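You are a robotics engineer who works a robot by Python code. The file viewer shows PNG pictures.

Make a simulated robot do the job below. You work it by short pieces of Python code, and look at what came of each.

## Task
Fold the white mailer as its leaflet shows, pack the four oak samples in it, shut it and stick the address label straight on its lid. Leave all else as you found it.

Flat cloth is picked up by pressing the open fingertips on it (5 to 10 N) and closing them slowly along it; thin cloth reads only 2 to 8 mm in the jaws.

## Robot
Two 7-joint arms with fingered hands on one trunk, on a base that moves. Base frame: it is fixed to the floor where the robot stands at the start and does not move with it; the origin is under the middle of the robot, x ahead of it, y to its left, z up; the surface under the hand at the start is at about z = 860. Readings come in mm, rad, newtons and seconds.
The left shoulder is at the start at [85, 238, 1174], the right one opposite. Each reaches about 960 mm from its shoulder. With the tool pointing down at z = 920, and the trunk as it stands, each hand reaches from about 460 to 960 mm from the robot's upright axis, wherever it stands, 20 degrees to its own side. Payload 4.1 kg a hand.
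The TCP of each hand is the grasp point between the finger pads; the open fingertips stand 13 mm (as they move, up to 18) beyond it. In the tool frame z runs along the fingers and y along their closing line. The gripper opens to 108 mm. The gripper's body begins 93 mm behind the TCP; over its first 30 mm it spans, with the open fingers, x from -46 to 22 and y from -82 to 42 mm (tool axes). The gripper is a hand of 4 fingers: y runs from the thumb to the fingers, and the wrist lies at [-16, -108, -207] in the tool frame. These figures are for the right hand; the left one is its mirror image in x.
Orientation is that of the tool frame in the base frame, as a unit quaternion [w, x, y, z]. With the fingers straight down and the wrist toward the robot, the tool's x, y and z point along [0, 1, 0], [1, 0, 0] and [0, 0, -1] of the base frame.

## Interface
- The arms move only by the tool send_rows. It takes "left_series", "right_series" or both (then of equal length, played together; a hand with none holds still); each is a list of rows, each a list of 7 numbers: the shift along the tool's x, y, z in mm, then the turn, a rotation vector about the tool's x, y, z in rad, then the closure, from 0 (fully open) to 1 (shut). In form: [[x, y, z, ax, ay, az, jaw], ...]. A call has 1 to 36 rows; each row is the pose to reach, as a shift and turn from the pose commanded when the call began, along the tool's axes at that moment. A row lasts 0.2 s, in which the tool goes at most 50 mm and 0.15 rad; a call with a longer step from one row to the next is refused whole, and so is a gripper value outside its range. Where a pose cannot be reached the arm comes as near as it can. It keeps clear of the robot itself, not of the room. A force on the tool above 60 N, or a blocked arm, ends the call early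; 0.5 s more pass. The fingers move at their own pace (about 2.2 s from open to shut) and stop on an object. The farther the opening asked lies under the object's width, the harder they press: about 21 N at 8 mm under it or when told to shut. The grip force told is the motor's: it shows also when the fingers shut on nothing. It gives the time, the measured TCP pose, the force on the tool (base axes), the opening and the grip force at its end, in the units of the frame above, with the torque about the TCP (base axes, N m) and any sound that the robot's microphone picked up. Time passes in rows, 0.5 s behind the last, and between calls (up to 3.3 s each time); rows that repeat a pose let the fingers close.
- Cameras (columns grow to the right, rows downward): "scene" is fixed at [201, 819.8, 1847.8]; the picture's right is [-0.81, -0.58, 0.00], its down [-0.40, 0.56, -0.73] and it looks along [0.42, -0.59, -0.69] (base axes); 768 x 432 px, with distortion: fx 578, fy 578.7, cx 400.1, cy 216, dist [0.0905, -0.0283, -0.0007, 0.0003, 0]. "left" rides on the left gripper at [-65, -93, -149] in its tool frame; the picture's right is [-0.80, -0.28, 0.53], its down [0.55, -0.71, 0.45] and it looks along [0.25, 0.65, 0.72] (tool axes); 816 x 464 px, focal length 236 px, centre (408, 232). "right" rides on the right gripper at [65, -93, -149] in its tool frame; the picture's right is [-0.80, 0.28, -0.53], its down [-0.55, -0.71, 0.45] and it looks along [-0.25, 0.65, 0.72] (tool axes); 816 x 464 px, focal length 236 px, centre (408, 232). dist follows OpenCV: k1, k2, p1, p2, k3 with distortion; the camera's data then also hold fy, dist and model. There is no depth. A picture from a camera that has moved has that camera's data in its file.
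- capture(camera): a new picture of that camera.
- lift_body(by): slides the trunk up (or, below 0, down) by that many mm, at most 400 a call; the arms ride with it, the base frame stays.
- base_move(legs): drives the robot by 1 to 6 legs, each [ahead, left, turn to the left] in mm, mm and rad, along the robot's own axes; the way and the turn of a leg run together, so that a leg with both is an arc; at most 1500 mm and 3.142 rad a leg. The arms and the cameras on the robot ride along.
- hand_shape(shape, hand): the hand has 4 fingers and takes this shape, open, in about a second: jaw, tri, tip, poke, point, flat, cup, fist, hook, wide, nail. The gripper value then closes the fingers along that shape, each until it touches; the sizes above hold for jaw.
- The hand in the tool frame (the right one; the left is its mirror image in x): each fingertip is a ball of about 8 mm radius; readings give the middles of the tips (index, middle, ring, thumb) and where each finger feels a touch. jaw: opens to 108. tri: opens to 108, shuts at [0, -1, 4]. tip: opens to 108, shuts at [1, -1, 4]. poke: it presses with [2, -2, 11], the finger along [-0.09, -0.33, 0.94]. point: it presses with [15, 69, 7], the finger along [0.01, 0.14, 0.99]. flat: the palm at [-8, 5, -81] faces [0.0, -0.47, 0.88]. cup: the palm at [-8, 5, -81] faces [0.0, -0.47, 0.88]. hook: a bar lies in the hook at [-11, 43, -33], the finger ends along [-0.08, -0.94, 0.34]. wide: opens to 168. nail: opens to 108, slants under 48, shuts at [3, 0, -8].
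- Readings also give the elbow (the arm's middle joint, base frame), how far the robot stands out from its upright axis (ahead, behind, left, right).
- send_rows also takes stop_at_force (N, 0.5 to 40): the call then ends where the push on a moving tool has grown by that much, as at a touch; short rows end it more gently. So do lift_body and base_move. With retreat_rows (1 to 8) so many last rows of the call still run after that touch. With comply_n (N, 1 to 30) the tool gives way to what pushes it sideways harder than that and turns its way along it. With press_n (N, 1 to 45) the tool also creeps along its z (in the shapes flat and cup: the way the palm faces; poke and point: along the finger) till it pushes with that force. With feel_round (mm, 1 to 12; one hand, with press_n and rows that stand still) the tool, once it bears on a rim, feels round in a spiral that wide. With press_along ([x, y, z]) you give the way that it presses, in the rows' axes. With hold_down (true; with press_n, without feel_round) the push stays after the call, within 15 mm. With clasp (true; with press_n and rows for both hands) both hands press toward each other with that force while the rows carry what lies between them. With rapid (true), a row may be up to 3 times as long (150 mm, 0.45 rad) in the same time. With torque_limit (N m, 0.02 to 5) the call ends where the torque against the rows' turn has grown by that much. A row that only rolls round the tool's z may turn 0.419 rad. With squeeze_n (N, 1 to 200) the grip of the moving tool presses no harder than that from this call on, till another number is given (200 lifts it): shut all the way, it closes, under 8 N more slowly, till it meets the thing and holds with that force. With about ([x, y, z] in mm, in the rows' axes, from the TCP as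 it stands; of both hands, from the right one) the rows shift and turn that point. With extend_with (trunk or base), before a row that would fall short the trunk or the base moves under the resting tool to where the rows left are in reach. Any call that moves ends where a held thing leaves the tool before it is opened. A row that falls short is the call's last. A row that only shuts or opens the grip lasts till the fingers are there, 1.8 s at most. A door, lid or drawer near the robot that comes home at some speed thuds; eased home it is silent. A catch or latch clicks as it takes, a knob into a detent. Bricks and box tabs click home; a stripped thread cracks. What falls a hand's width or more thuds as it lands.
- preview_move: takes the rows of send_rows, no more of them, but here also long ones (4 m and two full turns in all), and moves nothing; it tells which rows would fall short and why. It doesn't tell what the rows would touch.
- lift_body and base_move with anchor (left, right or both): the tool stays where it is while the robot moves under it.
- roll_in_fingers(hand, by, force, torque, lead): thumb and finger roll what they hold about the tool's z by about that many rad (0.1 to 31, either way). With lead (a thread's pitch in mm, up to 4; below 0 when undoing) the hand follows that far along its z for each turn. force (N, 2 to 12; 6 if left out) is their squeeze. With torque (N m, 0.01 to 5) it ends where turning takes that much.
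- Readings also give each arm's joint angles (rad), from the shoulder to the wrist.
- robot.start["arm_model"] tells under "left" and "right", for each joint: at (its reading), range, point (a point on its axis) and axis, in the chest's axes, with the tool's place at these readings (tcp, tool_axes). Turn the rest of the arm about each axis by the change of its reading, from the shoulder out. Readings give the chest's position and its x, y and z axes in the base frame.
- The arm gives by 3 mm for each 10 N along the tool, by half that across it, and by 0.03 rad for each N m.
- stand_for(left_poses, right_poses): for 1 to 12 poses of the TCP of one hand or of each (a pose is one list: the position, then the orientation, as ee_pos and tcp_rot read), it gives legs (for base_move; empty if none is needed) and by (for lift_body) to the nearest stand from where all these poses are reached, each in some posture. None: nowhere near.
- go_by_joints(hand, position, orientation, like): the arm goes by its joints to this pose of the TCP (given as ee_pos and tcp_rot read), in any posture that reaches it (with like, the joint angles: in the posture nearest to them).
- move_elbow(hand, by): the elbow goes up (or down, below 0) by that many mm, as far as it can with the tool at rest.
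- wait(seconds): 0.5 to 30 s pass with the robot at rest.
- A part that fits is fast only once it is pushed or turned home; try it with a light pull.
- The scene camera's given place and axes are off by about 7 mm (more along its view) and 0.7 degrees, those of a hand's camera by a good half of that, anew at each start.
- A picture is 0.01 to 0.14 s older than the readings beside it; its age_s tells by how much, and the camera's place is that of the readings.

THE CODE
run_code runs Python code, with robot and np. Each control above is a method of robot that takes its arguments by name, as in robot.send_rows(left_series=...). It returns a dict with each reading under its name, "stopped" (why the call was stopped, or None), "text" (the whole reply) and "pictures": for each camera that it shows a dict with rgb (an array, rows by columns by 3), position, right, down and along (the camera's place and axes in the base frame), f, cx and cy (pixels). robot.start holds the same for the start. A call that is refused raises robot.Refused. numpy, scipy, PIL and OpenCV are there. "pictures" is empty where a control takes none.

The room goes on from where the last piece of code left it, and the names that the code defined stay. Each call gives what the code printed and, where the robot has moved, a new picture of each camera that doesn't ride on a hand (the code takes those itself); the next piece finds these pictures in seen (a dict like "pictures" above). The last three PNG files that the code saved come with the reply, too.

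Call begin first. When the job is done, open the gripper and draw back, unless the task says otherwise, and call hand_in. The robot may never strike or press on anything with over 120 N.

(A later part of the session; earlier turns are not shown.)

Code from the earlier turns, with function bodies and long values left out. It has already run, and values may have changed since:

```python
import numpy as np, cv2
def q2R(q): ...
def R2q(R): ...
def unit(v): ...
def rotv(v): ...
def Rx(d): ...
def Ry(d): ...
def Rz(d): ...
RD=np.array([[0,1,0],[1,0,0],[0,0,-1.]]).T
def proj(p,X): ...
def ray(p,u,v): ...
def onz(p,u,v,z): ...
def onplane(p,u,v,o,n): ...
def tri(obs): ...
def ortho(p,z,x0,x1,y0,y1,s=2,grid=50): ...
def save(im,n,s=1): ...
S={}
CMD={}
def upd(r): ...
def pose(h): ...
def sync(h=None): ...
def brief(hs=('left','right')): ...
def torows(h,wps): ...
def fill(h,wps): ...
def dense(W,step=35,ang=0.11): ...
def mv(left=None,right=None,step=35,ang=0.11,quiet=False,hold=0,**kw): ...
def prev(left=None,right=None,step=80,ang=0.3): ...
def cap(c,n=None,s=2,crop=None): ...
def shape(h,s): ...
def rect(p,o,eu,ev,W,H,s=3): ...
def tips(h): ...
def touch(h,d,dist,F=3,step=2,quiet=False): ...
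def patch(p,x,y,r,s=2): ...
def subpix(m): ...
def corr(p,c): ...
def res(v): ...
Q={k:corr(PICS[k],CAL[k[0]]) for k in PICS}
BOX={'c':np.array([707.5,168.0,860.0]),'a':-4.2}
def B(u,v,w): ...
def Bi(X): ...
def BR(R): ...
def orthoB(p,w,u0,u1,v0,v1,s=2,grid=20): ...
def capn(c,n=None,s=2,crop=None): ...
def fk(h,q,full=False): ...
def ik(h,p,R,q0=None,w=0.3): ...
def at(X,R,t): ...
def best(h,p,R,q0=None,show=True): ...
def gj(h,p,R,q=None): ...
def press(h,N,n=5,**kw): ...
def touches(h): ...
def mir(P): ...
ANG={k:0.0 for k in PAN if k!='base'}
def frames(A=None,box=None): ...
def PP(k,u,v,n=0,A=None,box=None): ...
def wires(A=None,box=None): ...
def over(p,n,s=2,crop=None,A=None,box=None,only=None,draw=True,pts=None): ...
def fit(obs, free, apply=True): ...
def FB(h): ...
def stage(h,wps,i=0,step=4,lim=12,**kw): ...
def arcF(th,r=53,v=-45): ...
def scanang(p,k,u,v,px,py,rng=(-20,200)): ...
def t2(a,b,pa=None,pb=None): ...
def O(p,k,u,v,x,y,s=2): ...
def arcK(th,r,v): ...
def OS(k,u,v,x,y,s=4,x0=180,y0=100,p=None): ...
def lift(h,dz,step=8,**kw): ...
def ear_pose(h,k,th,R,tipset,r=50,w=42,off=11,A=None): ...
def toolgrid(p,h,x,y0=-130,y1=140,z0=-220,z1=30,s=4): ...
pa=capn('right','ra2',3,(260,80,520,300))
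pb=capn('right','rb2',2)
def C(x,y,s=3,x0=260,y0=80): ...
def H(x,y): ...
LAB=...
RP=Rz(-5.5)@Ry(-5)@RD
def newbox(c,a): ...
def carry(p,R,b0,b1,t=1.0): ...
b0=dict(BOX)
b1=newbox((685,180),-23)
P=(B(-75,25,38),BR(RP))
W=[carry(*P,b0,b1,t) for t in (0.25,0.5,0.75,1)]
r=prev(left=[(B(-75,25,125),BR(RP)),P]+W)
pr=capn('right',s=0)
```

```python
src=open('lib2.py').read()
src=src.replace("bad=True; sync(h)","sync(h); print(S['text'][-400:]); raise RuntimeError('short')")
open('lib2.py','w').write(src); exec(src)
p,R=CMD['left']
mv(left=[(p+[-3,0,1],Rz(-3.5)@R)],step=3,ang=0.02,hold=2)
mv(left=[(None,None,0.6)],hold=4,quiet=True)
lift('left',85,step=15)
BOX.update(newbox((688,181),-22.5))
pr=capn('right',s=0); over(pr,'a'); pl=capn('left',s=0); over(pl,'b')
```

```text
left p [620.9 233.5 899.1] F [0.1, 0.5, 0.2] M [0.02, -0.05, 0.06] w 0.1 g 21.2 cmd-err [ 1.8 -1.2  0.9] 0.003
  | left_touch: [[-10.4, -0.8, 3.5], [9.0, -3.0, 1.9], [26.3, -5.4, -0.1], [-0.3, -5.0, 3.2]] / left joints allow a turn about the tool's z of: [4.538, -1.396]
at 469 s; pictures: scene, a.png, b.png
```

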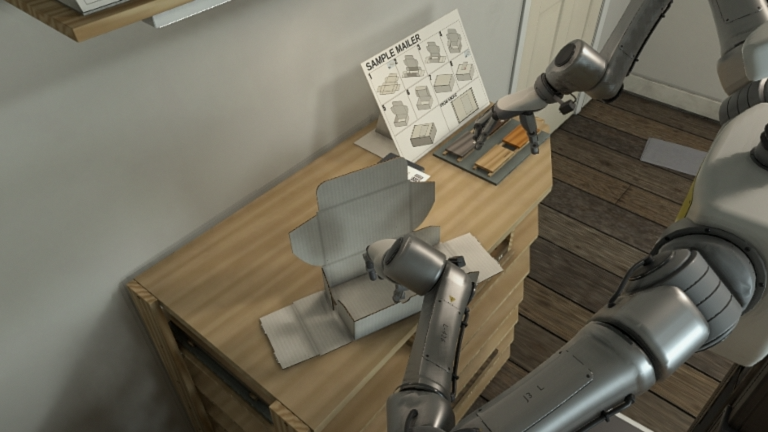

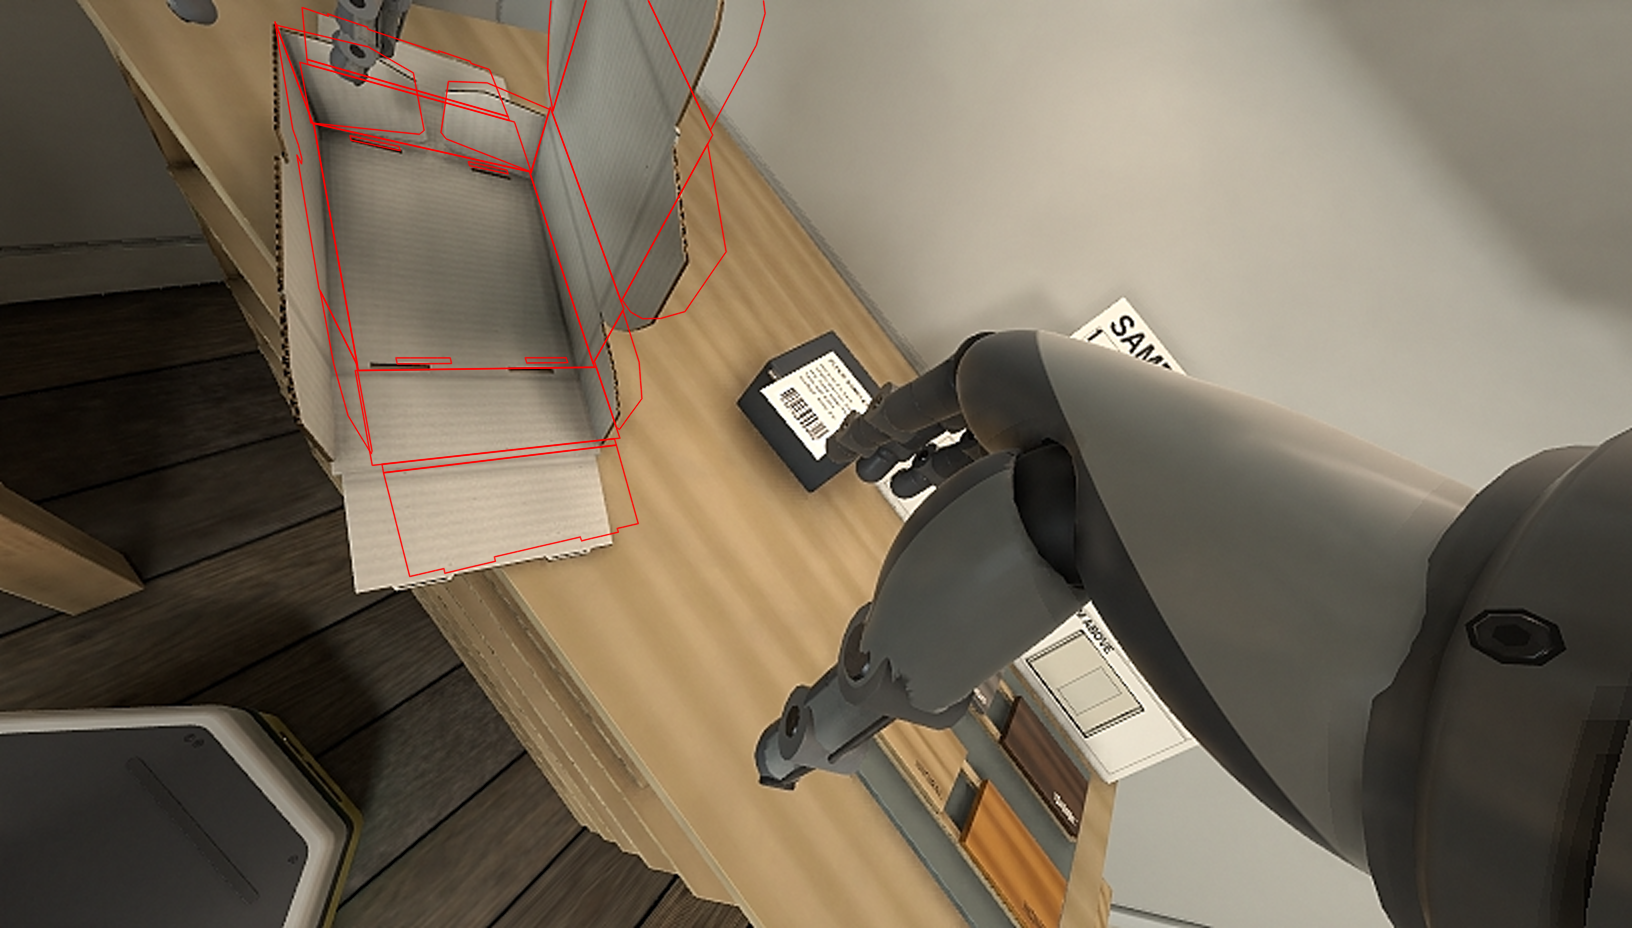

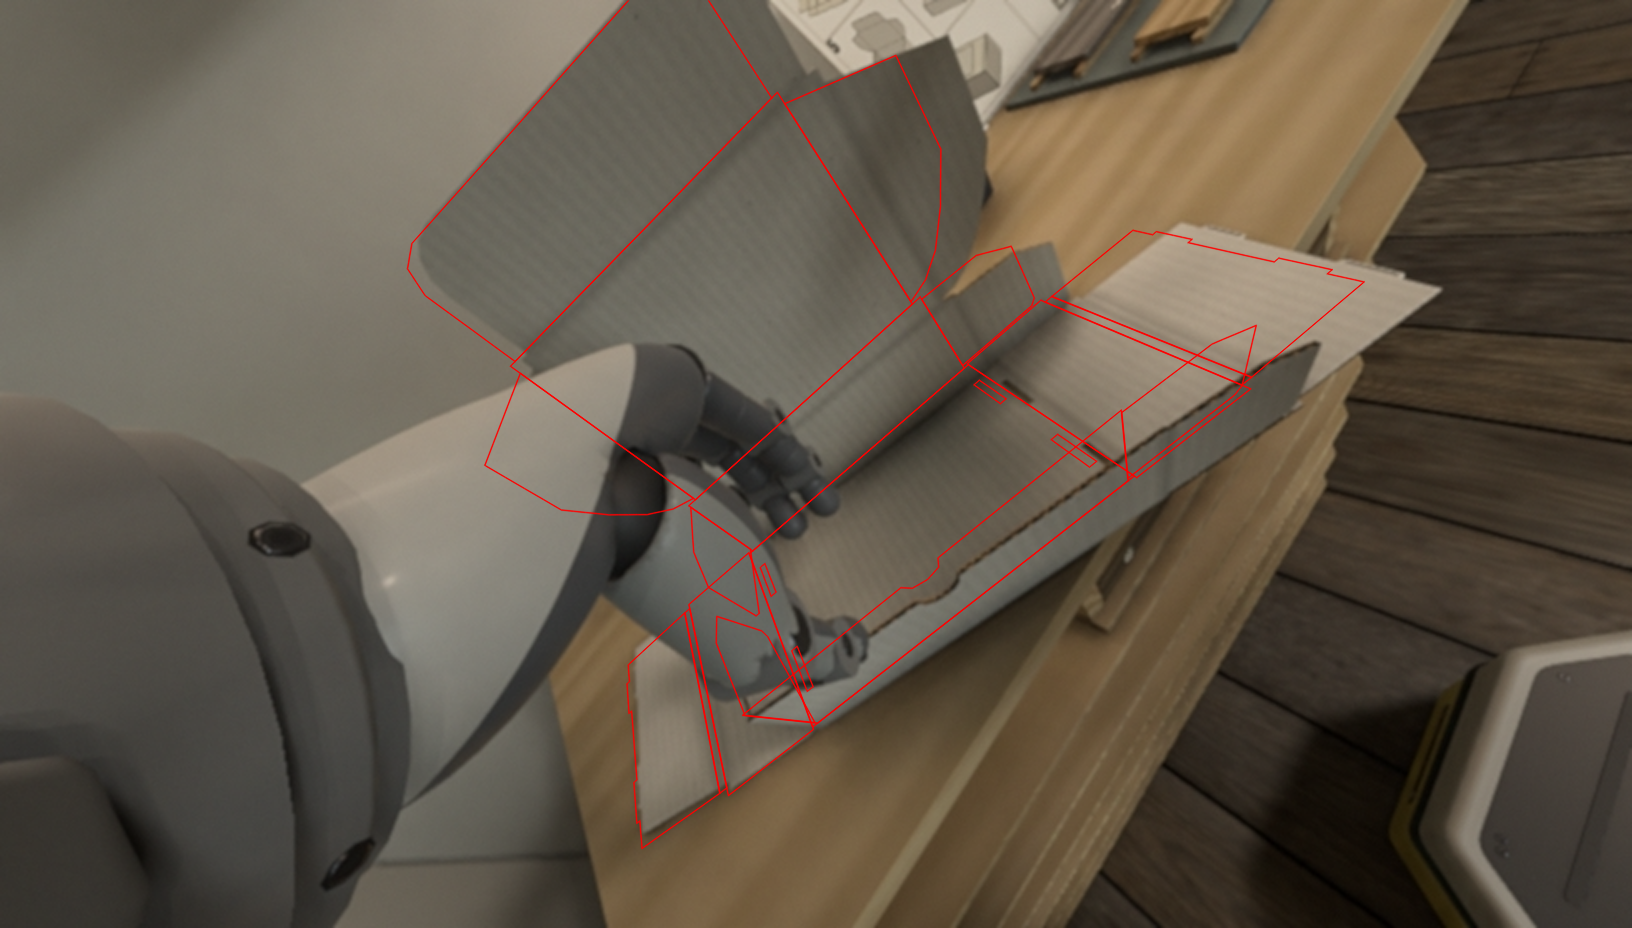

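```python
BOX['a']=-28
fit([O(pr,'Ir',-68,-262,355,591),O(pr,'Ir',68,-262,612,543),O(pr,'base',-54,-108.5,371,364),O(pr,'base',-24,-108.5,430,367),O(pr,'base',24,-108.5,509,369),O(pr,'base',54,-108.5,553,371),O(pr,'base',-54,108.5,352,140),O(pr,'base',54,108.5,510,178),O(pr,'Wr',262,-167.5,687,261),O(pl,'Ir',-68,-262,1442,289),O(pl,'Ir',68,-262,1181,223),O(pl,'EKr',127,-182,1052,242),O(pl,'Wr',262,-167.5,948,35),O(pl,'EFr',-127,-182,1317,343),O(pl,'Il',-68,262,641,834)],['x','y','a','K','L','F'])
mv(left=[(None,None,0.0)],hold=5,quiet=True)
RH=BR(Ry(9)@RD@Ry(-5)); tipML=np.array([10,62,3.6])
r=prev(left=[at(B(54,-35,100),RH,tipML),at(B(56,-35,11),RH,tipML)])
best('left',*at(B(56,-35,11),RH,tipML),q0=S['left_joint angles'])
```

```text
{'x': 677.9, 'y': 176.9, 'a': -26.1, 'K': 93.0, 'L': -11.7, 'F': 81.2} res [-0.9  1.4 -1.3  0.9 -1.3  0.7 -1.8  0.1 -1.2  0.2 -1.4 -0.1 -1.3  0.5
 -0.8  0.9 -0.1  0.2 -4.9  1.2 -1.8  0.9  1.9  0.1 -1.6 -2.9  0.5 -1.1
  1.7 -2.5]
every row is in reach
left fingertips at the last pose, as now bent (base frame): [[704.0, 104.0, 872.0], [711.0, 120.0, 870.0], [721.0, 137.0, 873.0], [603.0, 172.0, 892.0]]
left [ 0.54  0.68 -0.73  2.06  0.68 -1.42  0.65] err 0.0 0.0 margin 0.45 j 4 elbow [ 376.  442. 1014.] wrist [ 602.  203. 1104.]
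at 472 s; pictures: scene
```

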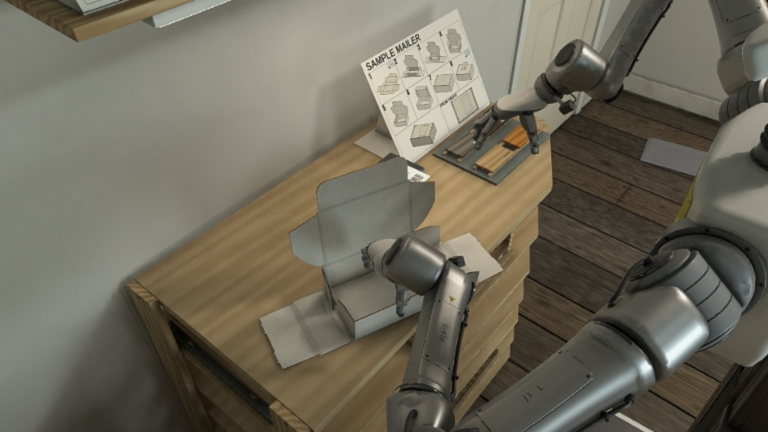

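```python
mv(right=[(B(40,-300,130),BR(Rz(80)@Ry(-15)@RD))],hold=2)
pr=capn('right',s=0); over(pr,'a',A={'K':83,'L':0})
```

```text
right p [ 580.7 -110.3  991.8] F [-0.5, -0.5, 0.7] M [-0.01, -0.03, 0.0] w 103.6 g 0.2 cmd-err [ 1.   0.3 -1.8] 0.003
  | right joints allow a turn about the tool's z of: [0.873, -6.283]
at 475 s; pictures: scene, a.png
```

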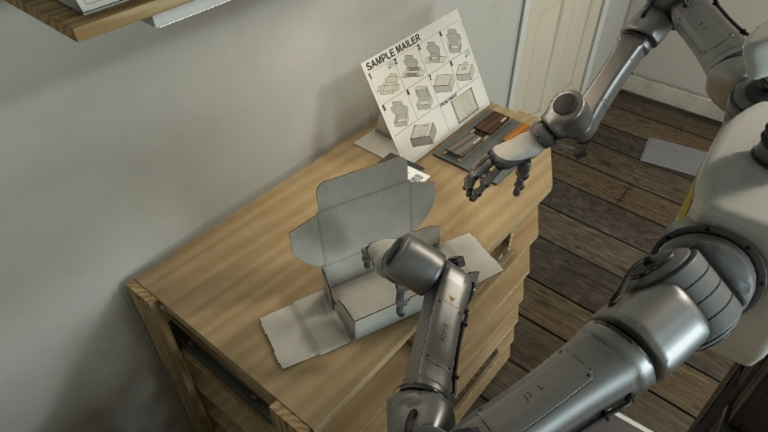

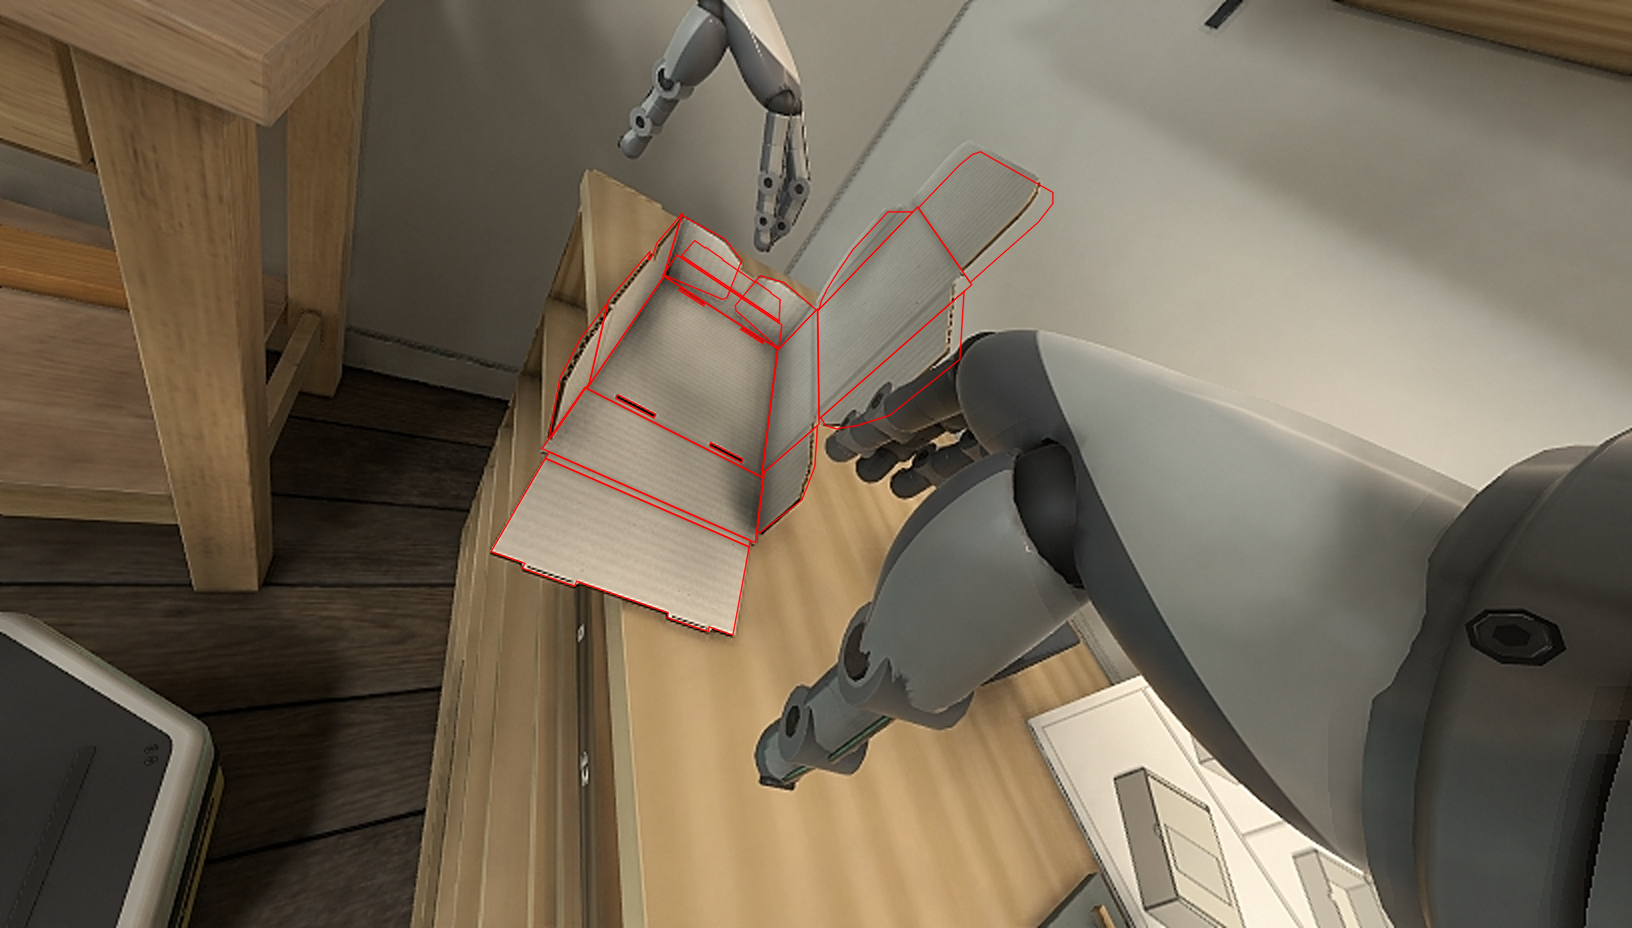

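```python
ANG.update(K=85,L=0,F=82)
RH=BR(Ry(8)@RD@Ry(-5))
mv(left=[at(B(52,-35,100),RH,tipML)],step=20,quiet=True)
mv(left=[at(B(52,-35,30),RH,tipML)],step=12,quiet=True,hold=1)
mv(left=[at(B(57,-35,17),RH,tipML)],step=4,hold=1); print(touches('left'))
press('left',15,7,hold_down=True,press_along=list(map(float,RH.T@[0,0,-1]))); print(touches('left'),np.round(Bi(tips('left')),1))
shape('right','flat'); upd(robot.wait(seconds=1)); TSR=np.array(S['right_fingertips'][:3]); print(TSR)
plan=[(-12,98),(0,99),(15,99),(30,96),(45,92),(60,86),(80,78),(100,72),(120,66)]
W=[ear_pose('right','EKr',t,BR(Rz(y)@Ry(-3)@RD),TSR,r=55,w=23) for t,y in plan]
pre=[at(B(40,-225,90),BR(Rz(88)@Ry(-8)@RD),TSR[1]),(W[0][0]+BR(np.eye(3))@[0,-50,25],W[0][1])]
for p,R in pre+W[:2]: print(np.round(p+np.array(S['right_fingertips'])@R.T).tolist())
r=prev(right=pre+W)
```

```text
left p [656.9 137.6 889.7] F [0.3, 0.6, 0.1] M [0.0, -0.02, -0.06] w 108.1 g 0.0 cmd-err [-2.   0.9  0.3] 0.007
  | left_touch: [-, [10.0, 78.3, -45.0], -, -] / left joints allow a turn about the tool's z of: [3.84, -2.094]
[None, [82.0, -30.1, 62.2], None, None]
left p [658.1 137.1 882.8] F [-2.1, 1.8, 16.7] M [-0.2, -0.99, 0.13] w 105.0 g 0.0 cmd-err [0. 0. 0.] 0.0
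  | left_touch: [-, [14.5, 62.8, 13.0], -, -] / left joints allow a turn about the tool's z of: [3.665, -2.094]
[None, [60.6, -30.6, 2.1], None, None] [[ 59.6 -52.7  13. ]
 [ 59.1 -34.   11.7]
 [ 60.  -15.8  14. ]
 [-62.3 -36.8  25.9]]
right flat [[11.9, 101.6, -24.1], [-11.2, 112.7, -19.5], [-35.0, 103.3, -23.3], [12.9, 49.5, -26.2]] None
[[ 11.9 101.6 -24.1]
 [-10.6 114.2 -21. ]
 [-35.3 105.7 -26.3]]
[[589.0, -43.0, 951.0], [615.0, -43.0, 950.0], [632.0, -62.0, 954.0], [564.0, -85.0, 950.0]]
[[672.0, -58.0, 906.0], [697.0, -53.0, 904.0], [718.0, -69.0, 908.0], [654.0, -103.0, 909.0]]
[[694.0, -13.0, 881.0], [719.0, -8.0, 879.0], [740.0, -24.0, 883.0], [676.0, -58.0, 884.0]]
[[682.0, -11.0, 882.0], [707.0, -6.0, 880.0], [729.0, -21.0, 884.0], [665.0, -56.0, 885.0]]
every row is in reach
right fingertips at the last pose, as now bent (base frame): [[632.0, 94.0, 889.0], [656.0, 84.0, 887.0], [665.0, 61.0, 891.0], [594.0, 65.0, 892.0]]
at 484 s; pictures: scene
```

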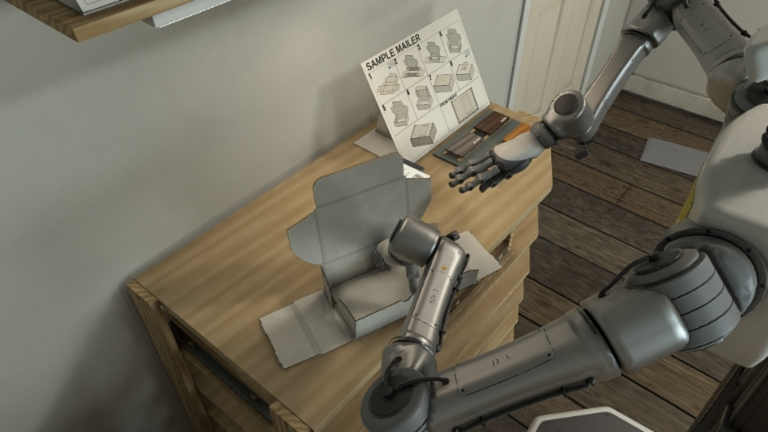

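```python
mv(right=pre,step=20,quiet=True,hold=1); mv(right=W[:1],step=10,quiet=True,hold=1)
ok=stage('right',W[1:4],0,step=4,ang=0.05,lim=3.5)
pl=capn('left',s=0); over(pl,'a',A={'EKr':30})
if ok: ok=stage('right',W[4:],1,step=5,ang=0.05,lim=4)
pl=capn('left',s=0); over(pl,'b',3,(300,50,660,330),A={'EKr':120})
if ok:
    upd(robot.wait(seconds=1))
    mv(right=W[6:8][::-1]+[(W[6][0]+BR(np.eye(3))@[0,-45,15],W[6][1])],step=5,ang=0.05,hold=3)
pl=capn('left',s=0); over(pl,'c',3,(300,50,660,330),A={'EKr':83})
```

```text
tip [  89.4 -169.    20.5] F [0.3 0.3 0.2] M [0.0, 0.02, -0.03] None 
tip [  67.3 -163.8   30. ] F [ 1.6 -0.7 -0.5] M [0.09, 0.04, -0.1] [[60.9, -157.6, 29.5], None, None, None] 
tip [  52.3 -162.5   25.7] F [ 0.9 -0.5 -1. ] M [0.08, 0.02, 0.01] [[47.1, -155.2, 25.5], None, None, None] 
tip [  61.8 -147.5   22.1] F [ 0.6 -1.8 -0.9] M [0.01, -0.01, -0.02] [[33.2, -150.7, 26.1], None, None, None] 
tip [  47.8 -142.7   24.2] F [ 0.2 -0.8 -0.4] M [-0.05, -0.01, 0.05] [[20.3, -144.2, 27.2], None, None, None] 
tip [  28.4 -132.    25.4] F [-0.1 -0.2 -0.4] M [0.0, 0.02, -0.05] [None, [27.1, -122.7, 24.5], None, None] 
tip [  17.5 -112.6   27.5] F [-0.2 -0.2  0. ] M [0.0, 0.01, -0.03] [None, [16.7, -103.1, 28.2], None, None] 
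tip [ 21.  -88.9  36.1] F [-0.1 -0.   0.6] M [0.01, -0.05, 0.01] [None, [28.0, -82.1, 34.9], None, None] 
right p [547.8 -75.5 874.1] F [0.2, 1.2, -0.6] M [-0.01, -0.03, 0.01] w 0.0 g 0.0 cmd-err [ 1.2 -1.3  0.8] 0.005
  | left_touch: [-, [13.6, 64.8, 13.0], -, -] / right joints allow a turn about the tool's z of: [1.92, -5.585]
at 512 s; pictures: scene, a.png, b.png, c.png
```

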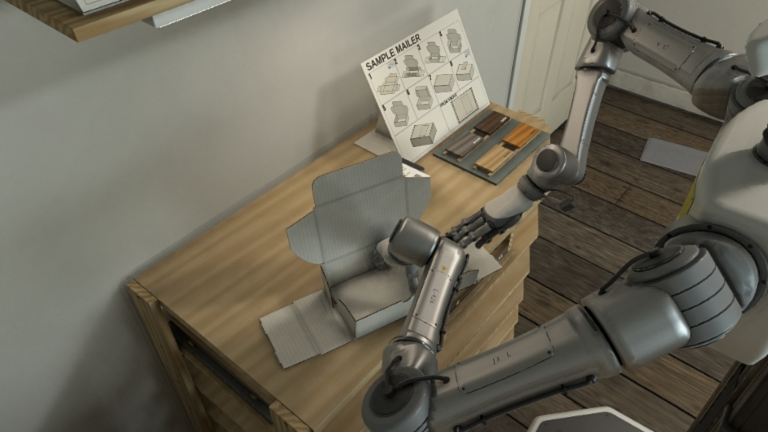

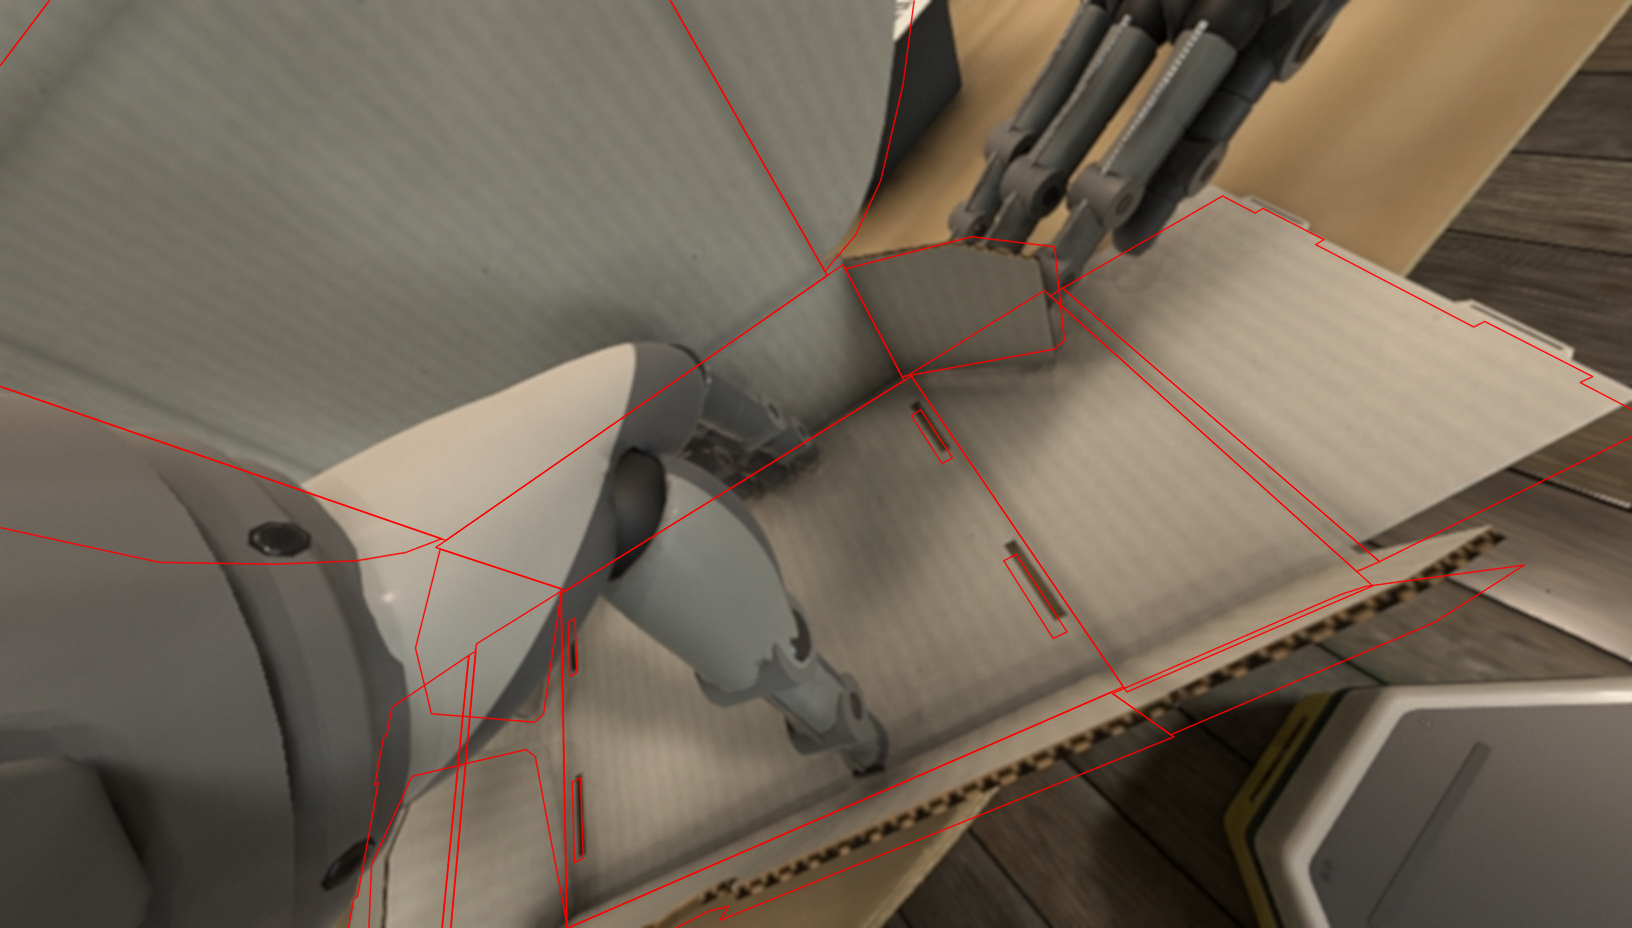

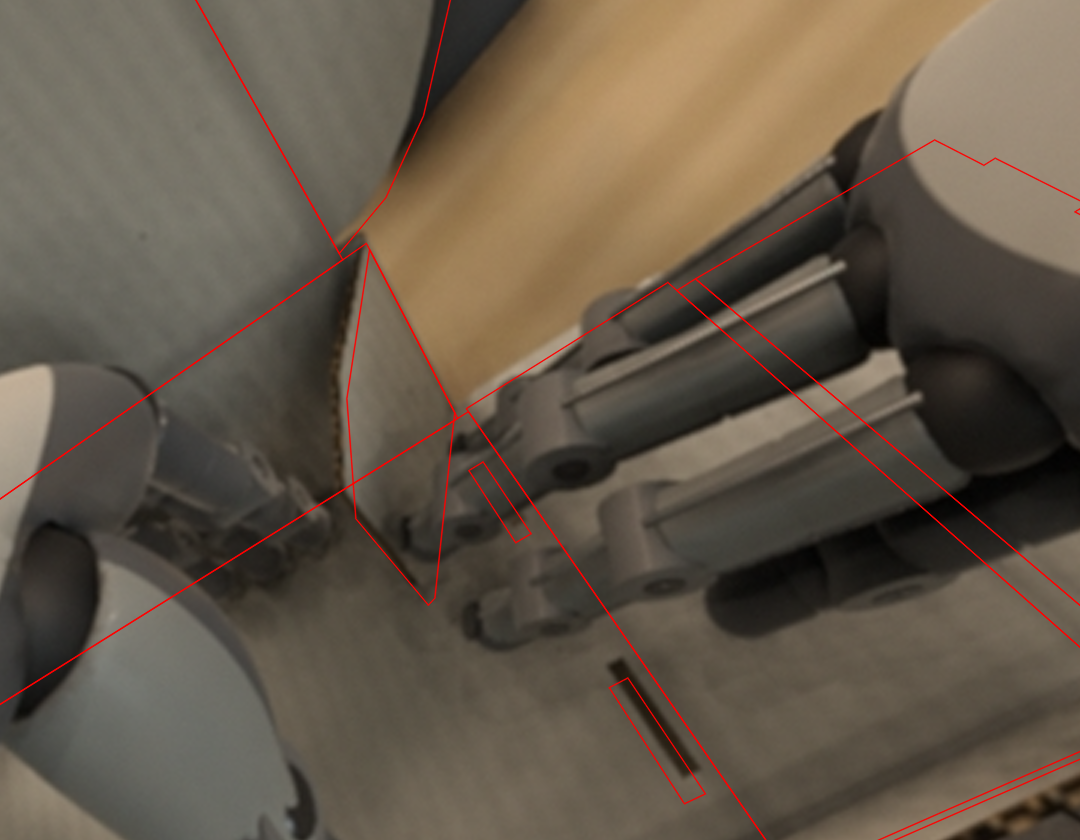

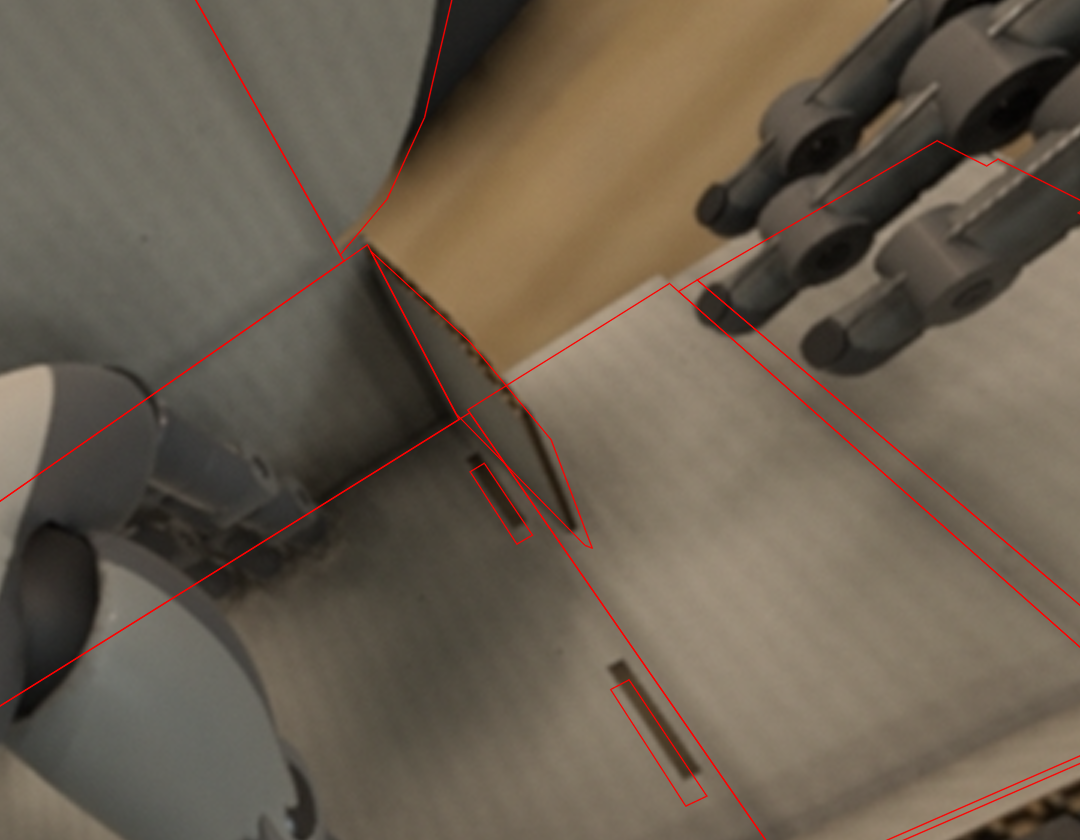

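```python
import inspect
ANG['EKr']=85
print(BOX, ANG)
sync(); brief()
ps=capn('scene','s.png',2); pl=capn('left','l.png',2); pr=capn('right','r.png',2)
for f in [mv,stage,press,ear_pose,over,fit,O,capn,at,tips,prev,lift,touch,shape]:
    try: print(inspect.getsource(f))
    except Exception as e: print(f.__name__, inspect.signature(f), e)
```

```text
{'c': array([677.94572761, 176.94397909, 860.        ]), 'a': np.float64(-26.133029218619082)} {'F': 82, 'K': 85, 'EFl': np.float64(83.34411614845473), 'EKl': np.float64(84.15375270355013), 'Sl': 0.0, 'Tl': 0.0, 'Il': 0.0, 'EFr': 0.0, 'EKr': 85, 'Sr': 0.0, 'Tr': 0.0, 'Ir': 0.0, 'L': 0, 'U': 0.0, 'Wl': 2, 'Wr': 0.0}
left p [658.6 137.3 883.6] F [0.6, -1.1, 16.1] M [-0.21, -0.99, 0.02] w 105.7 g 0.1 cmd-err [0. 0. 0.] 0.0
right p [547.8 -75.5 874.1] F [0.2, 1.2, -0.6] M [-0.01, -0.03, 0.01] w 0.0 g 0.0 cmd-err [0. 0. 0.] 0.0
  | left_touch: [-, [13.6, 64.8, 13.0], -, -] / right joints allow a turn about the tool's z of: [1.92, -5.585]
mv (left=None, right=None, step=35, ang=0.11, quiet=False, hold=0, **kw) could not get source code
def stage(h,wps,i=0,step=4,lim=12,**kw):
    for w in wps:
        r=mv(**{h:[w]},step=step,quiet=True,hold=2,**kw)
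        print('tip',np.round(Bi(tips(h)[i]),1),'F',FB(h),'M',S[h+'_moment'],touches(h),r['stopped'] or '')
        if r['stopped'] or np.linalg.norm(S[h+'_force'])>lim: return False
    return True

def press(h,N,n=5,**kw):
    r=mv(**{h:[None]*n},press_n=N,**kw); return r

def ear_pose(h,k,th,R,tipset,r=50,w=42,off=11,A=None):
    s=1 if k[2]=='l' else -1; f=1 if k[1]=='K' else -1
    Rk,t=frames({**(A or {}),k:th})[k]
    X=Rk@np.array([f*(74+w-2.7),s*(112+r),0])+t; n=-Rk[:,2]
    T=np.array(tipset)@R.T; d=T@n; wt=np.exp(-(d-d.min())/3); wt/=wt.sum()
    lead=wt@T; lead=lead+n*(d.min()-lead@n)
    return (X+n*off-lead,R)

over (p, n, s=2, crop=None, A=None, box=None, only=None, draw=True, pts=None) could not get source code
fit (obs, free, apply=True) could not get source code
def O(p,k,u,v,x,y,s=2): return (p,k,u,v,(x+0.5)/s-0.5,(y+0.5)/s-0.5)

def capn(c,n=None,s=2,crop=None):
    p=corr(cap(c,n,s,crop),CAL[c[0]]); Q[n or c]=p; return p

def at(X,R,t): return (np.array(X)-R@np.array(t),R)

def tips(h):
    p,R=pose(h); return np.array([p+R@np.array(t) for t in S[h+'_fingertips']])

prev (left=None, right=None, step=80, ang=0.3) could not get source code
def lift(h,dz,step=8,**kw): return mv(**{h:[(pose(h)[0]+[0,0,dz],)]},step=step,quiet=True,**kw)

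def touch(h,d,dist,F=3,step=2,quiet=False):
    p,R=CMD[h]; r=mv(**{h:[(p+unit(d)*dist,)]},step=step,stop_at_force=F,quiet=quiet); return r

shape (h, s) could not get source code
at 512 s; pictures: s.png.png, l.png.png, r.png.png
```

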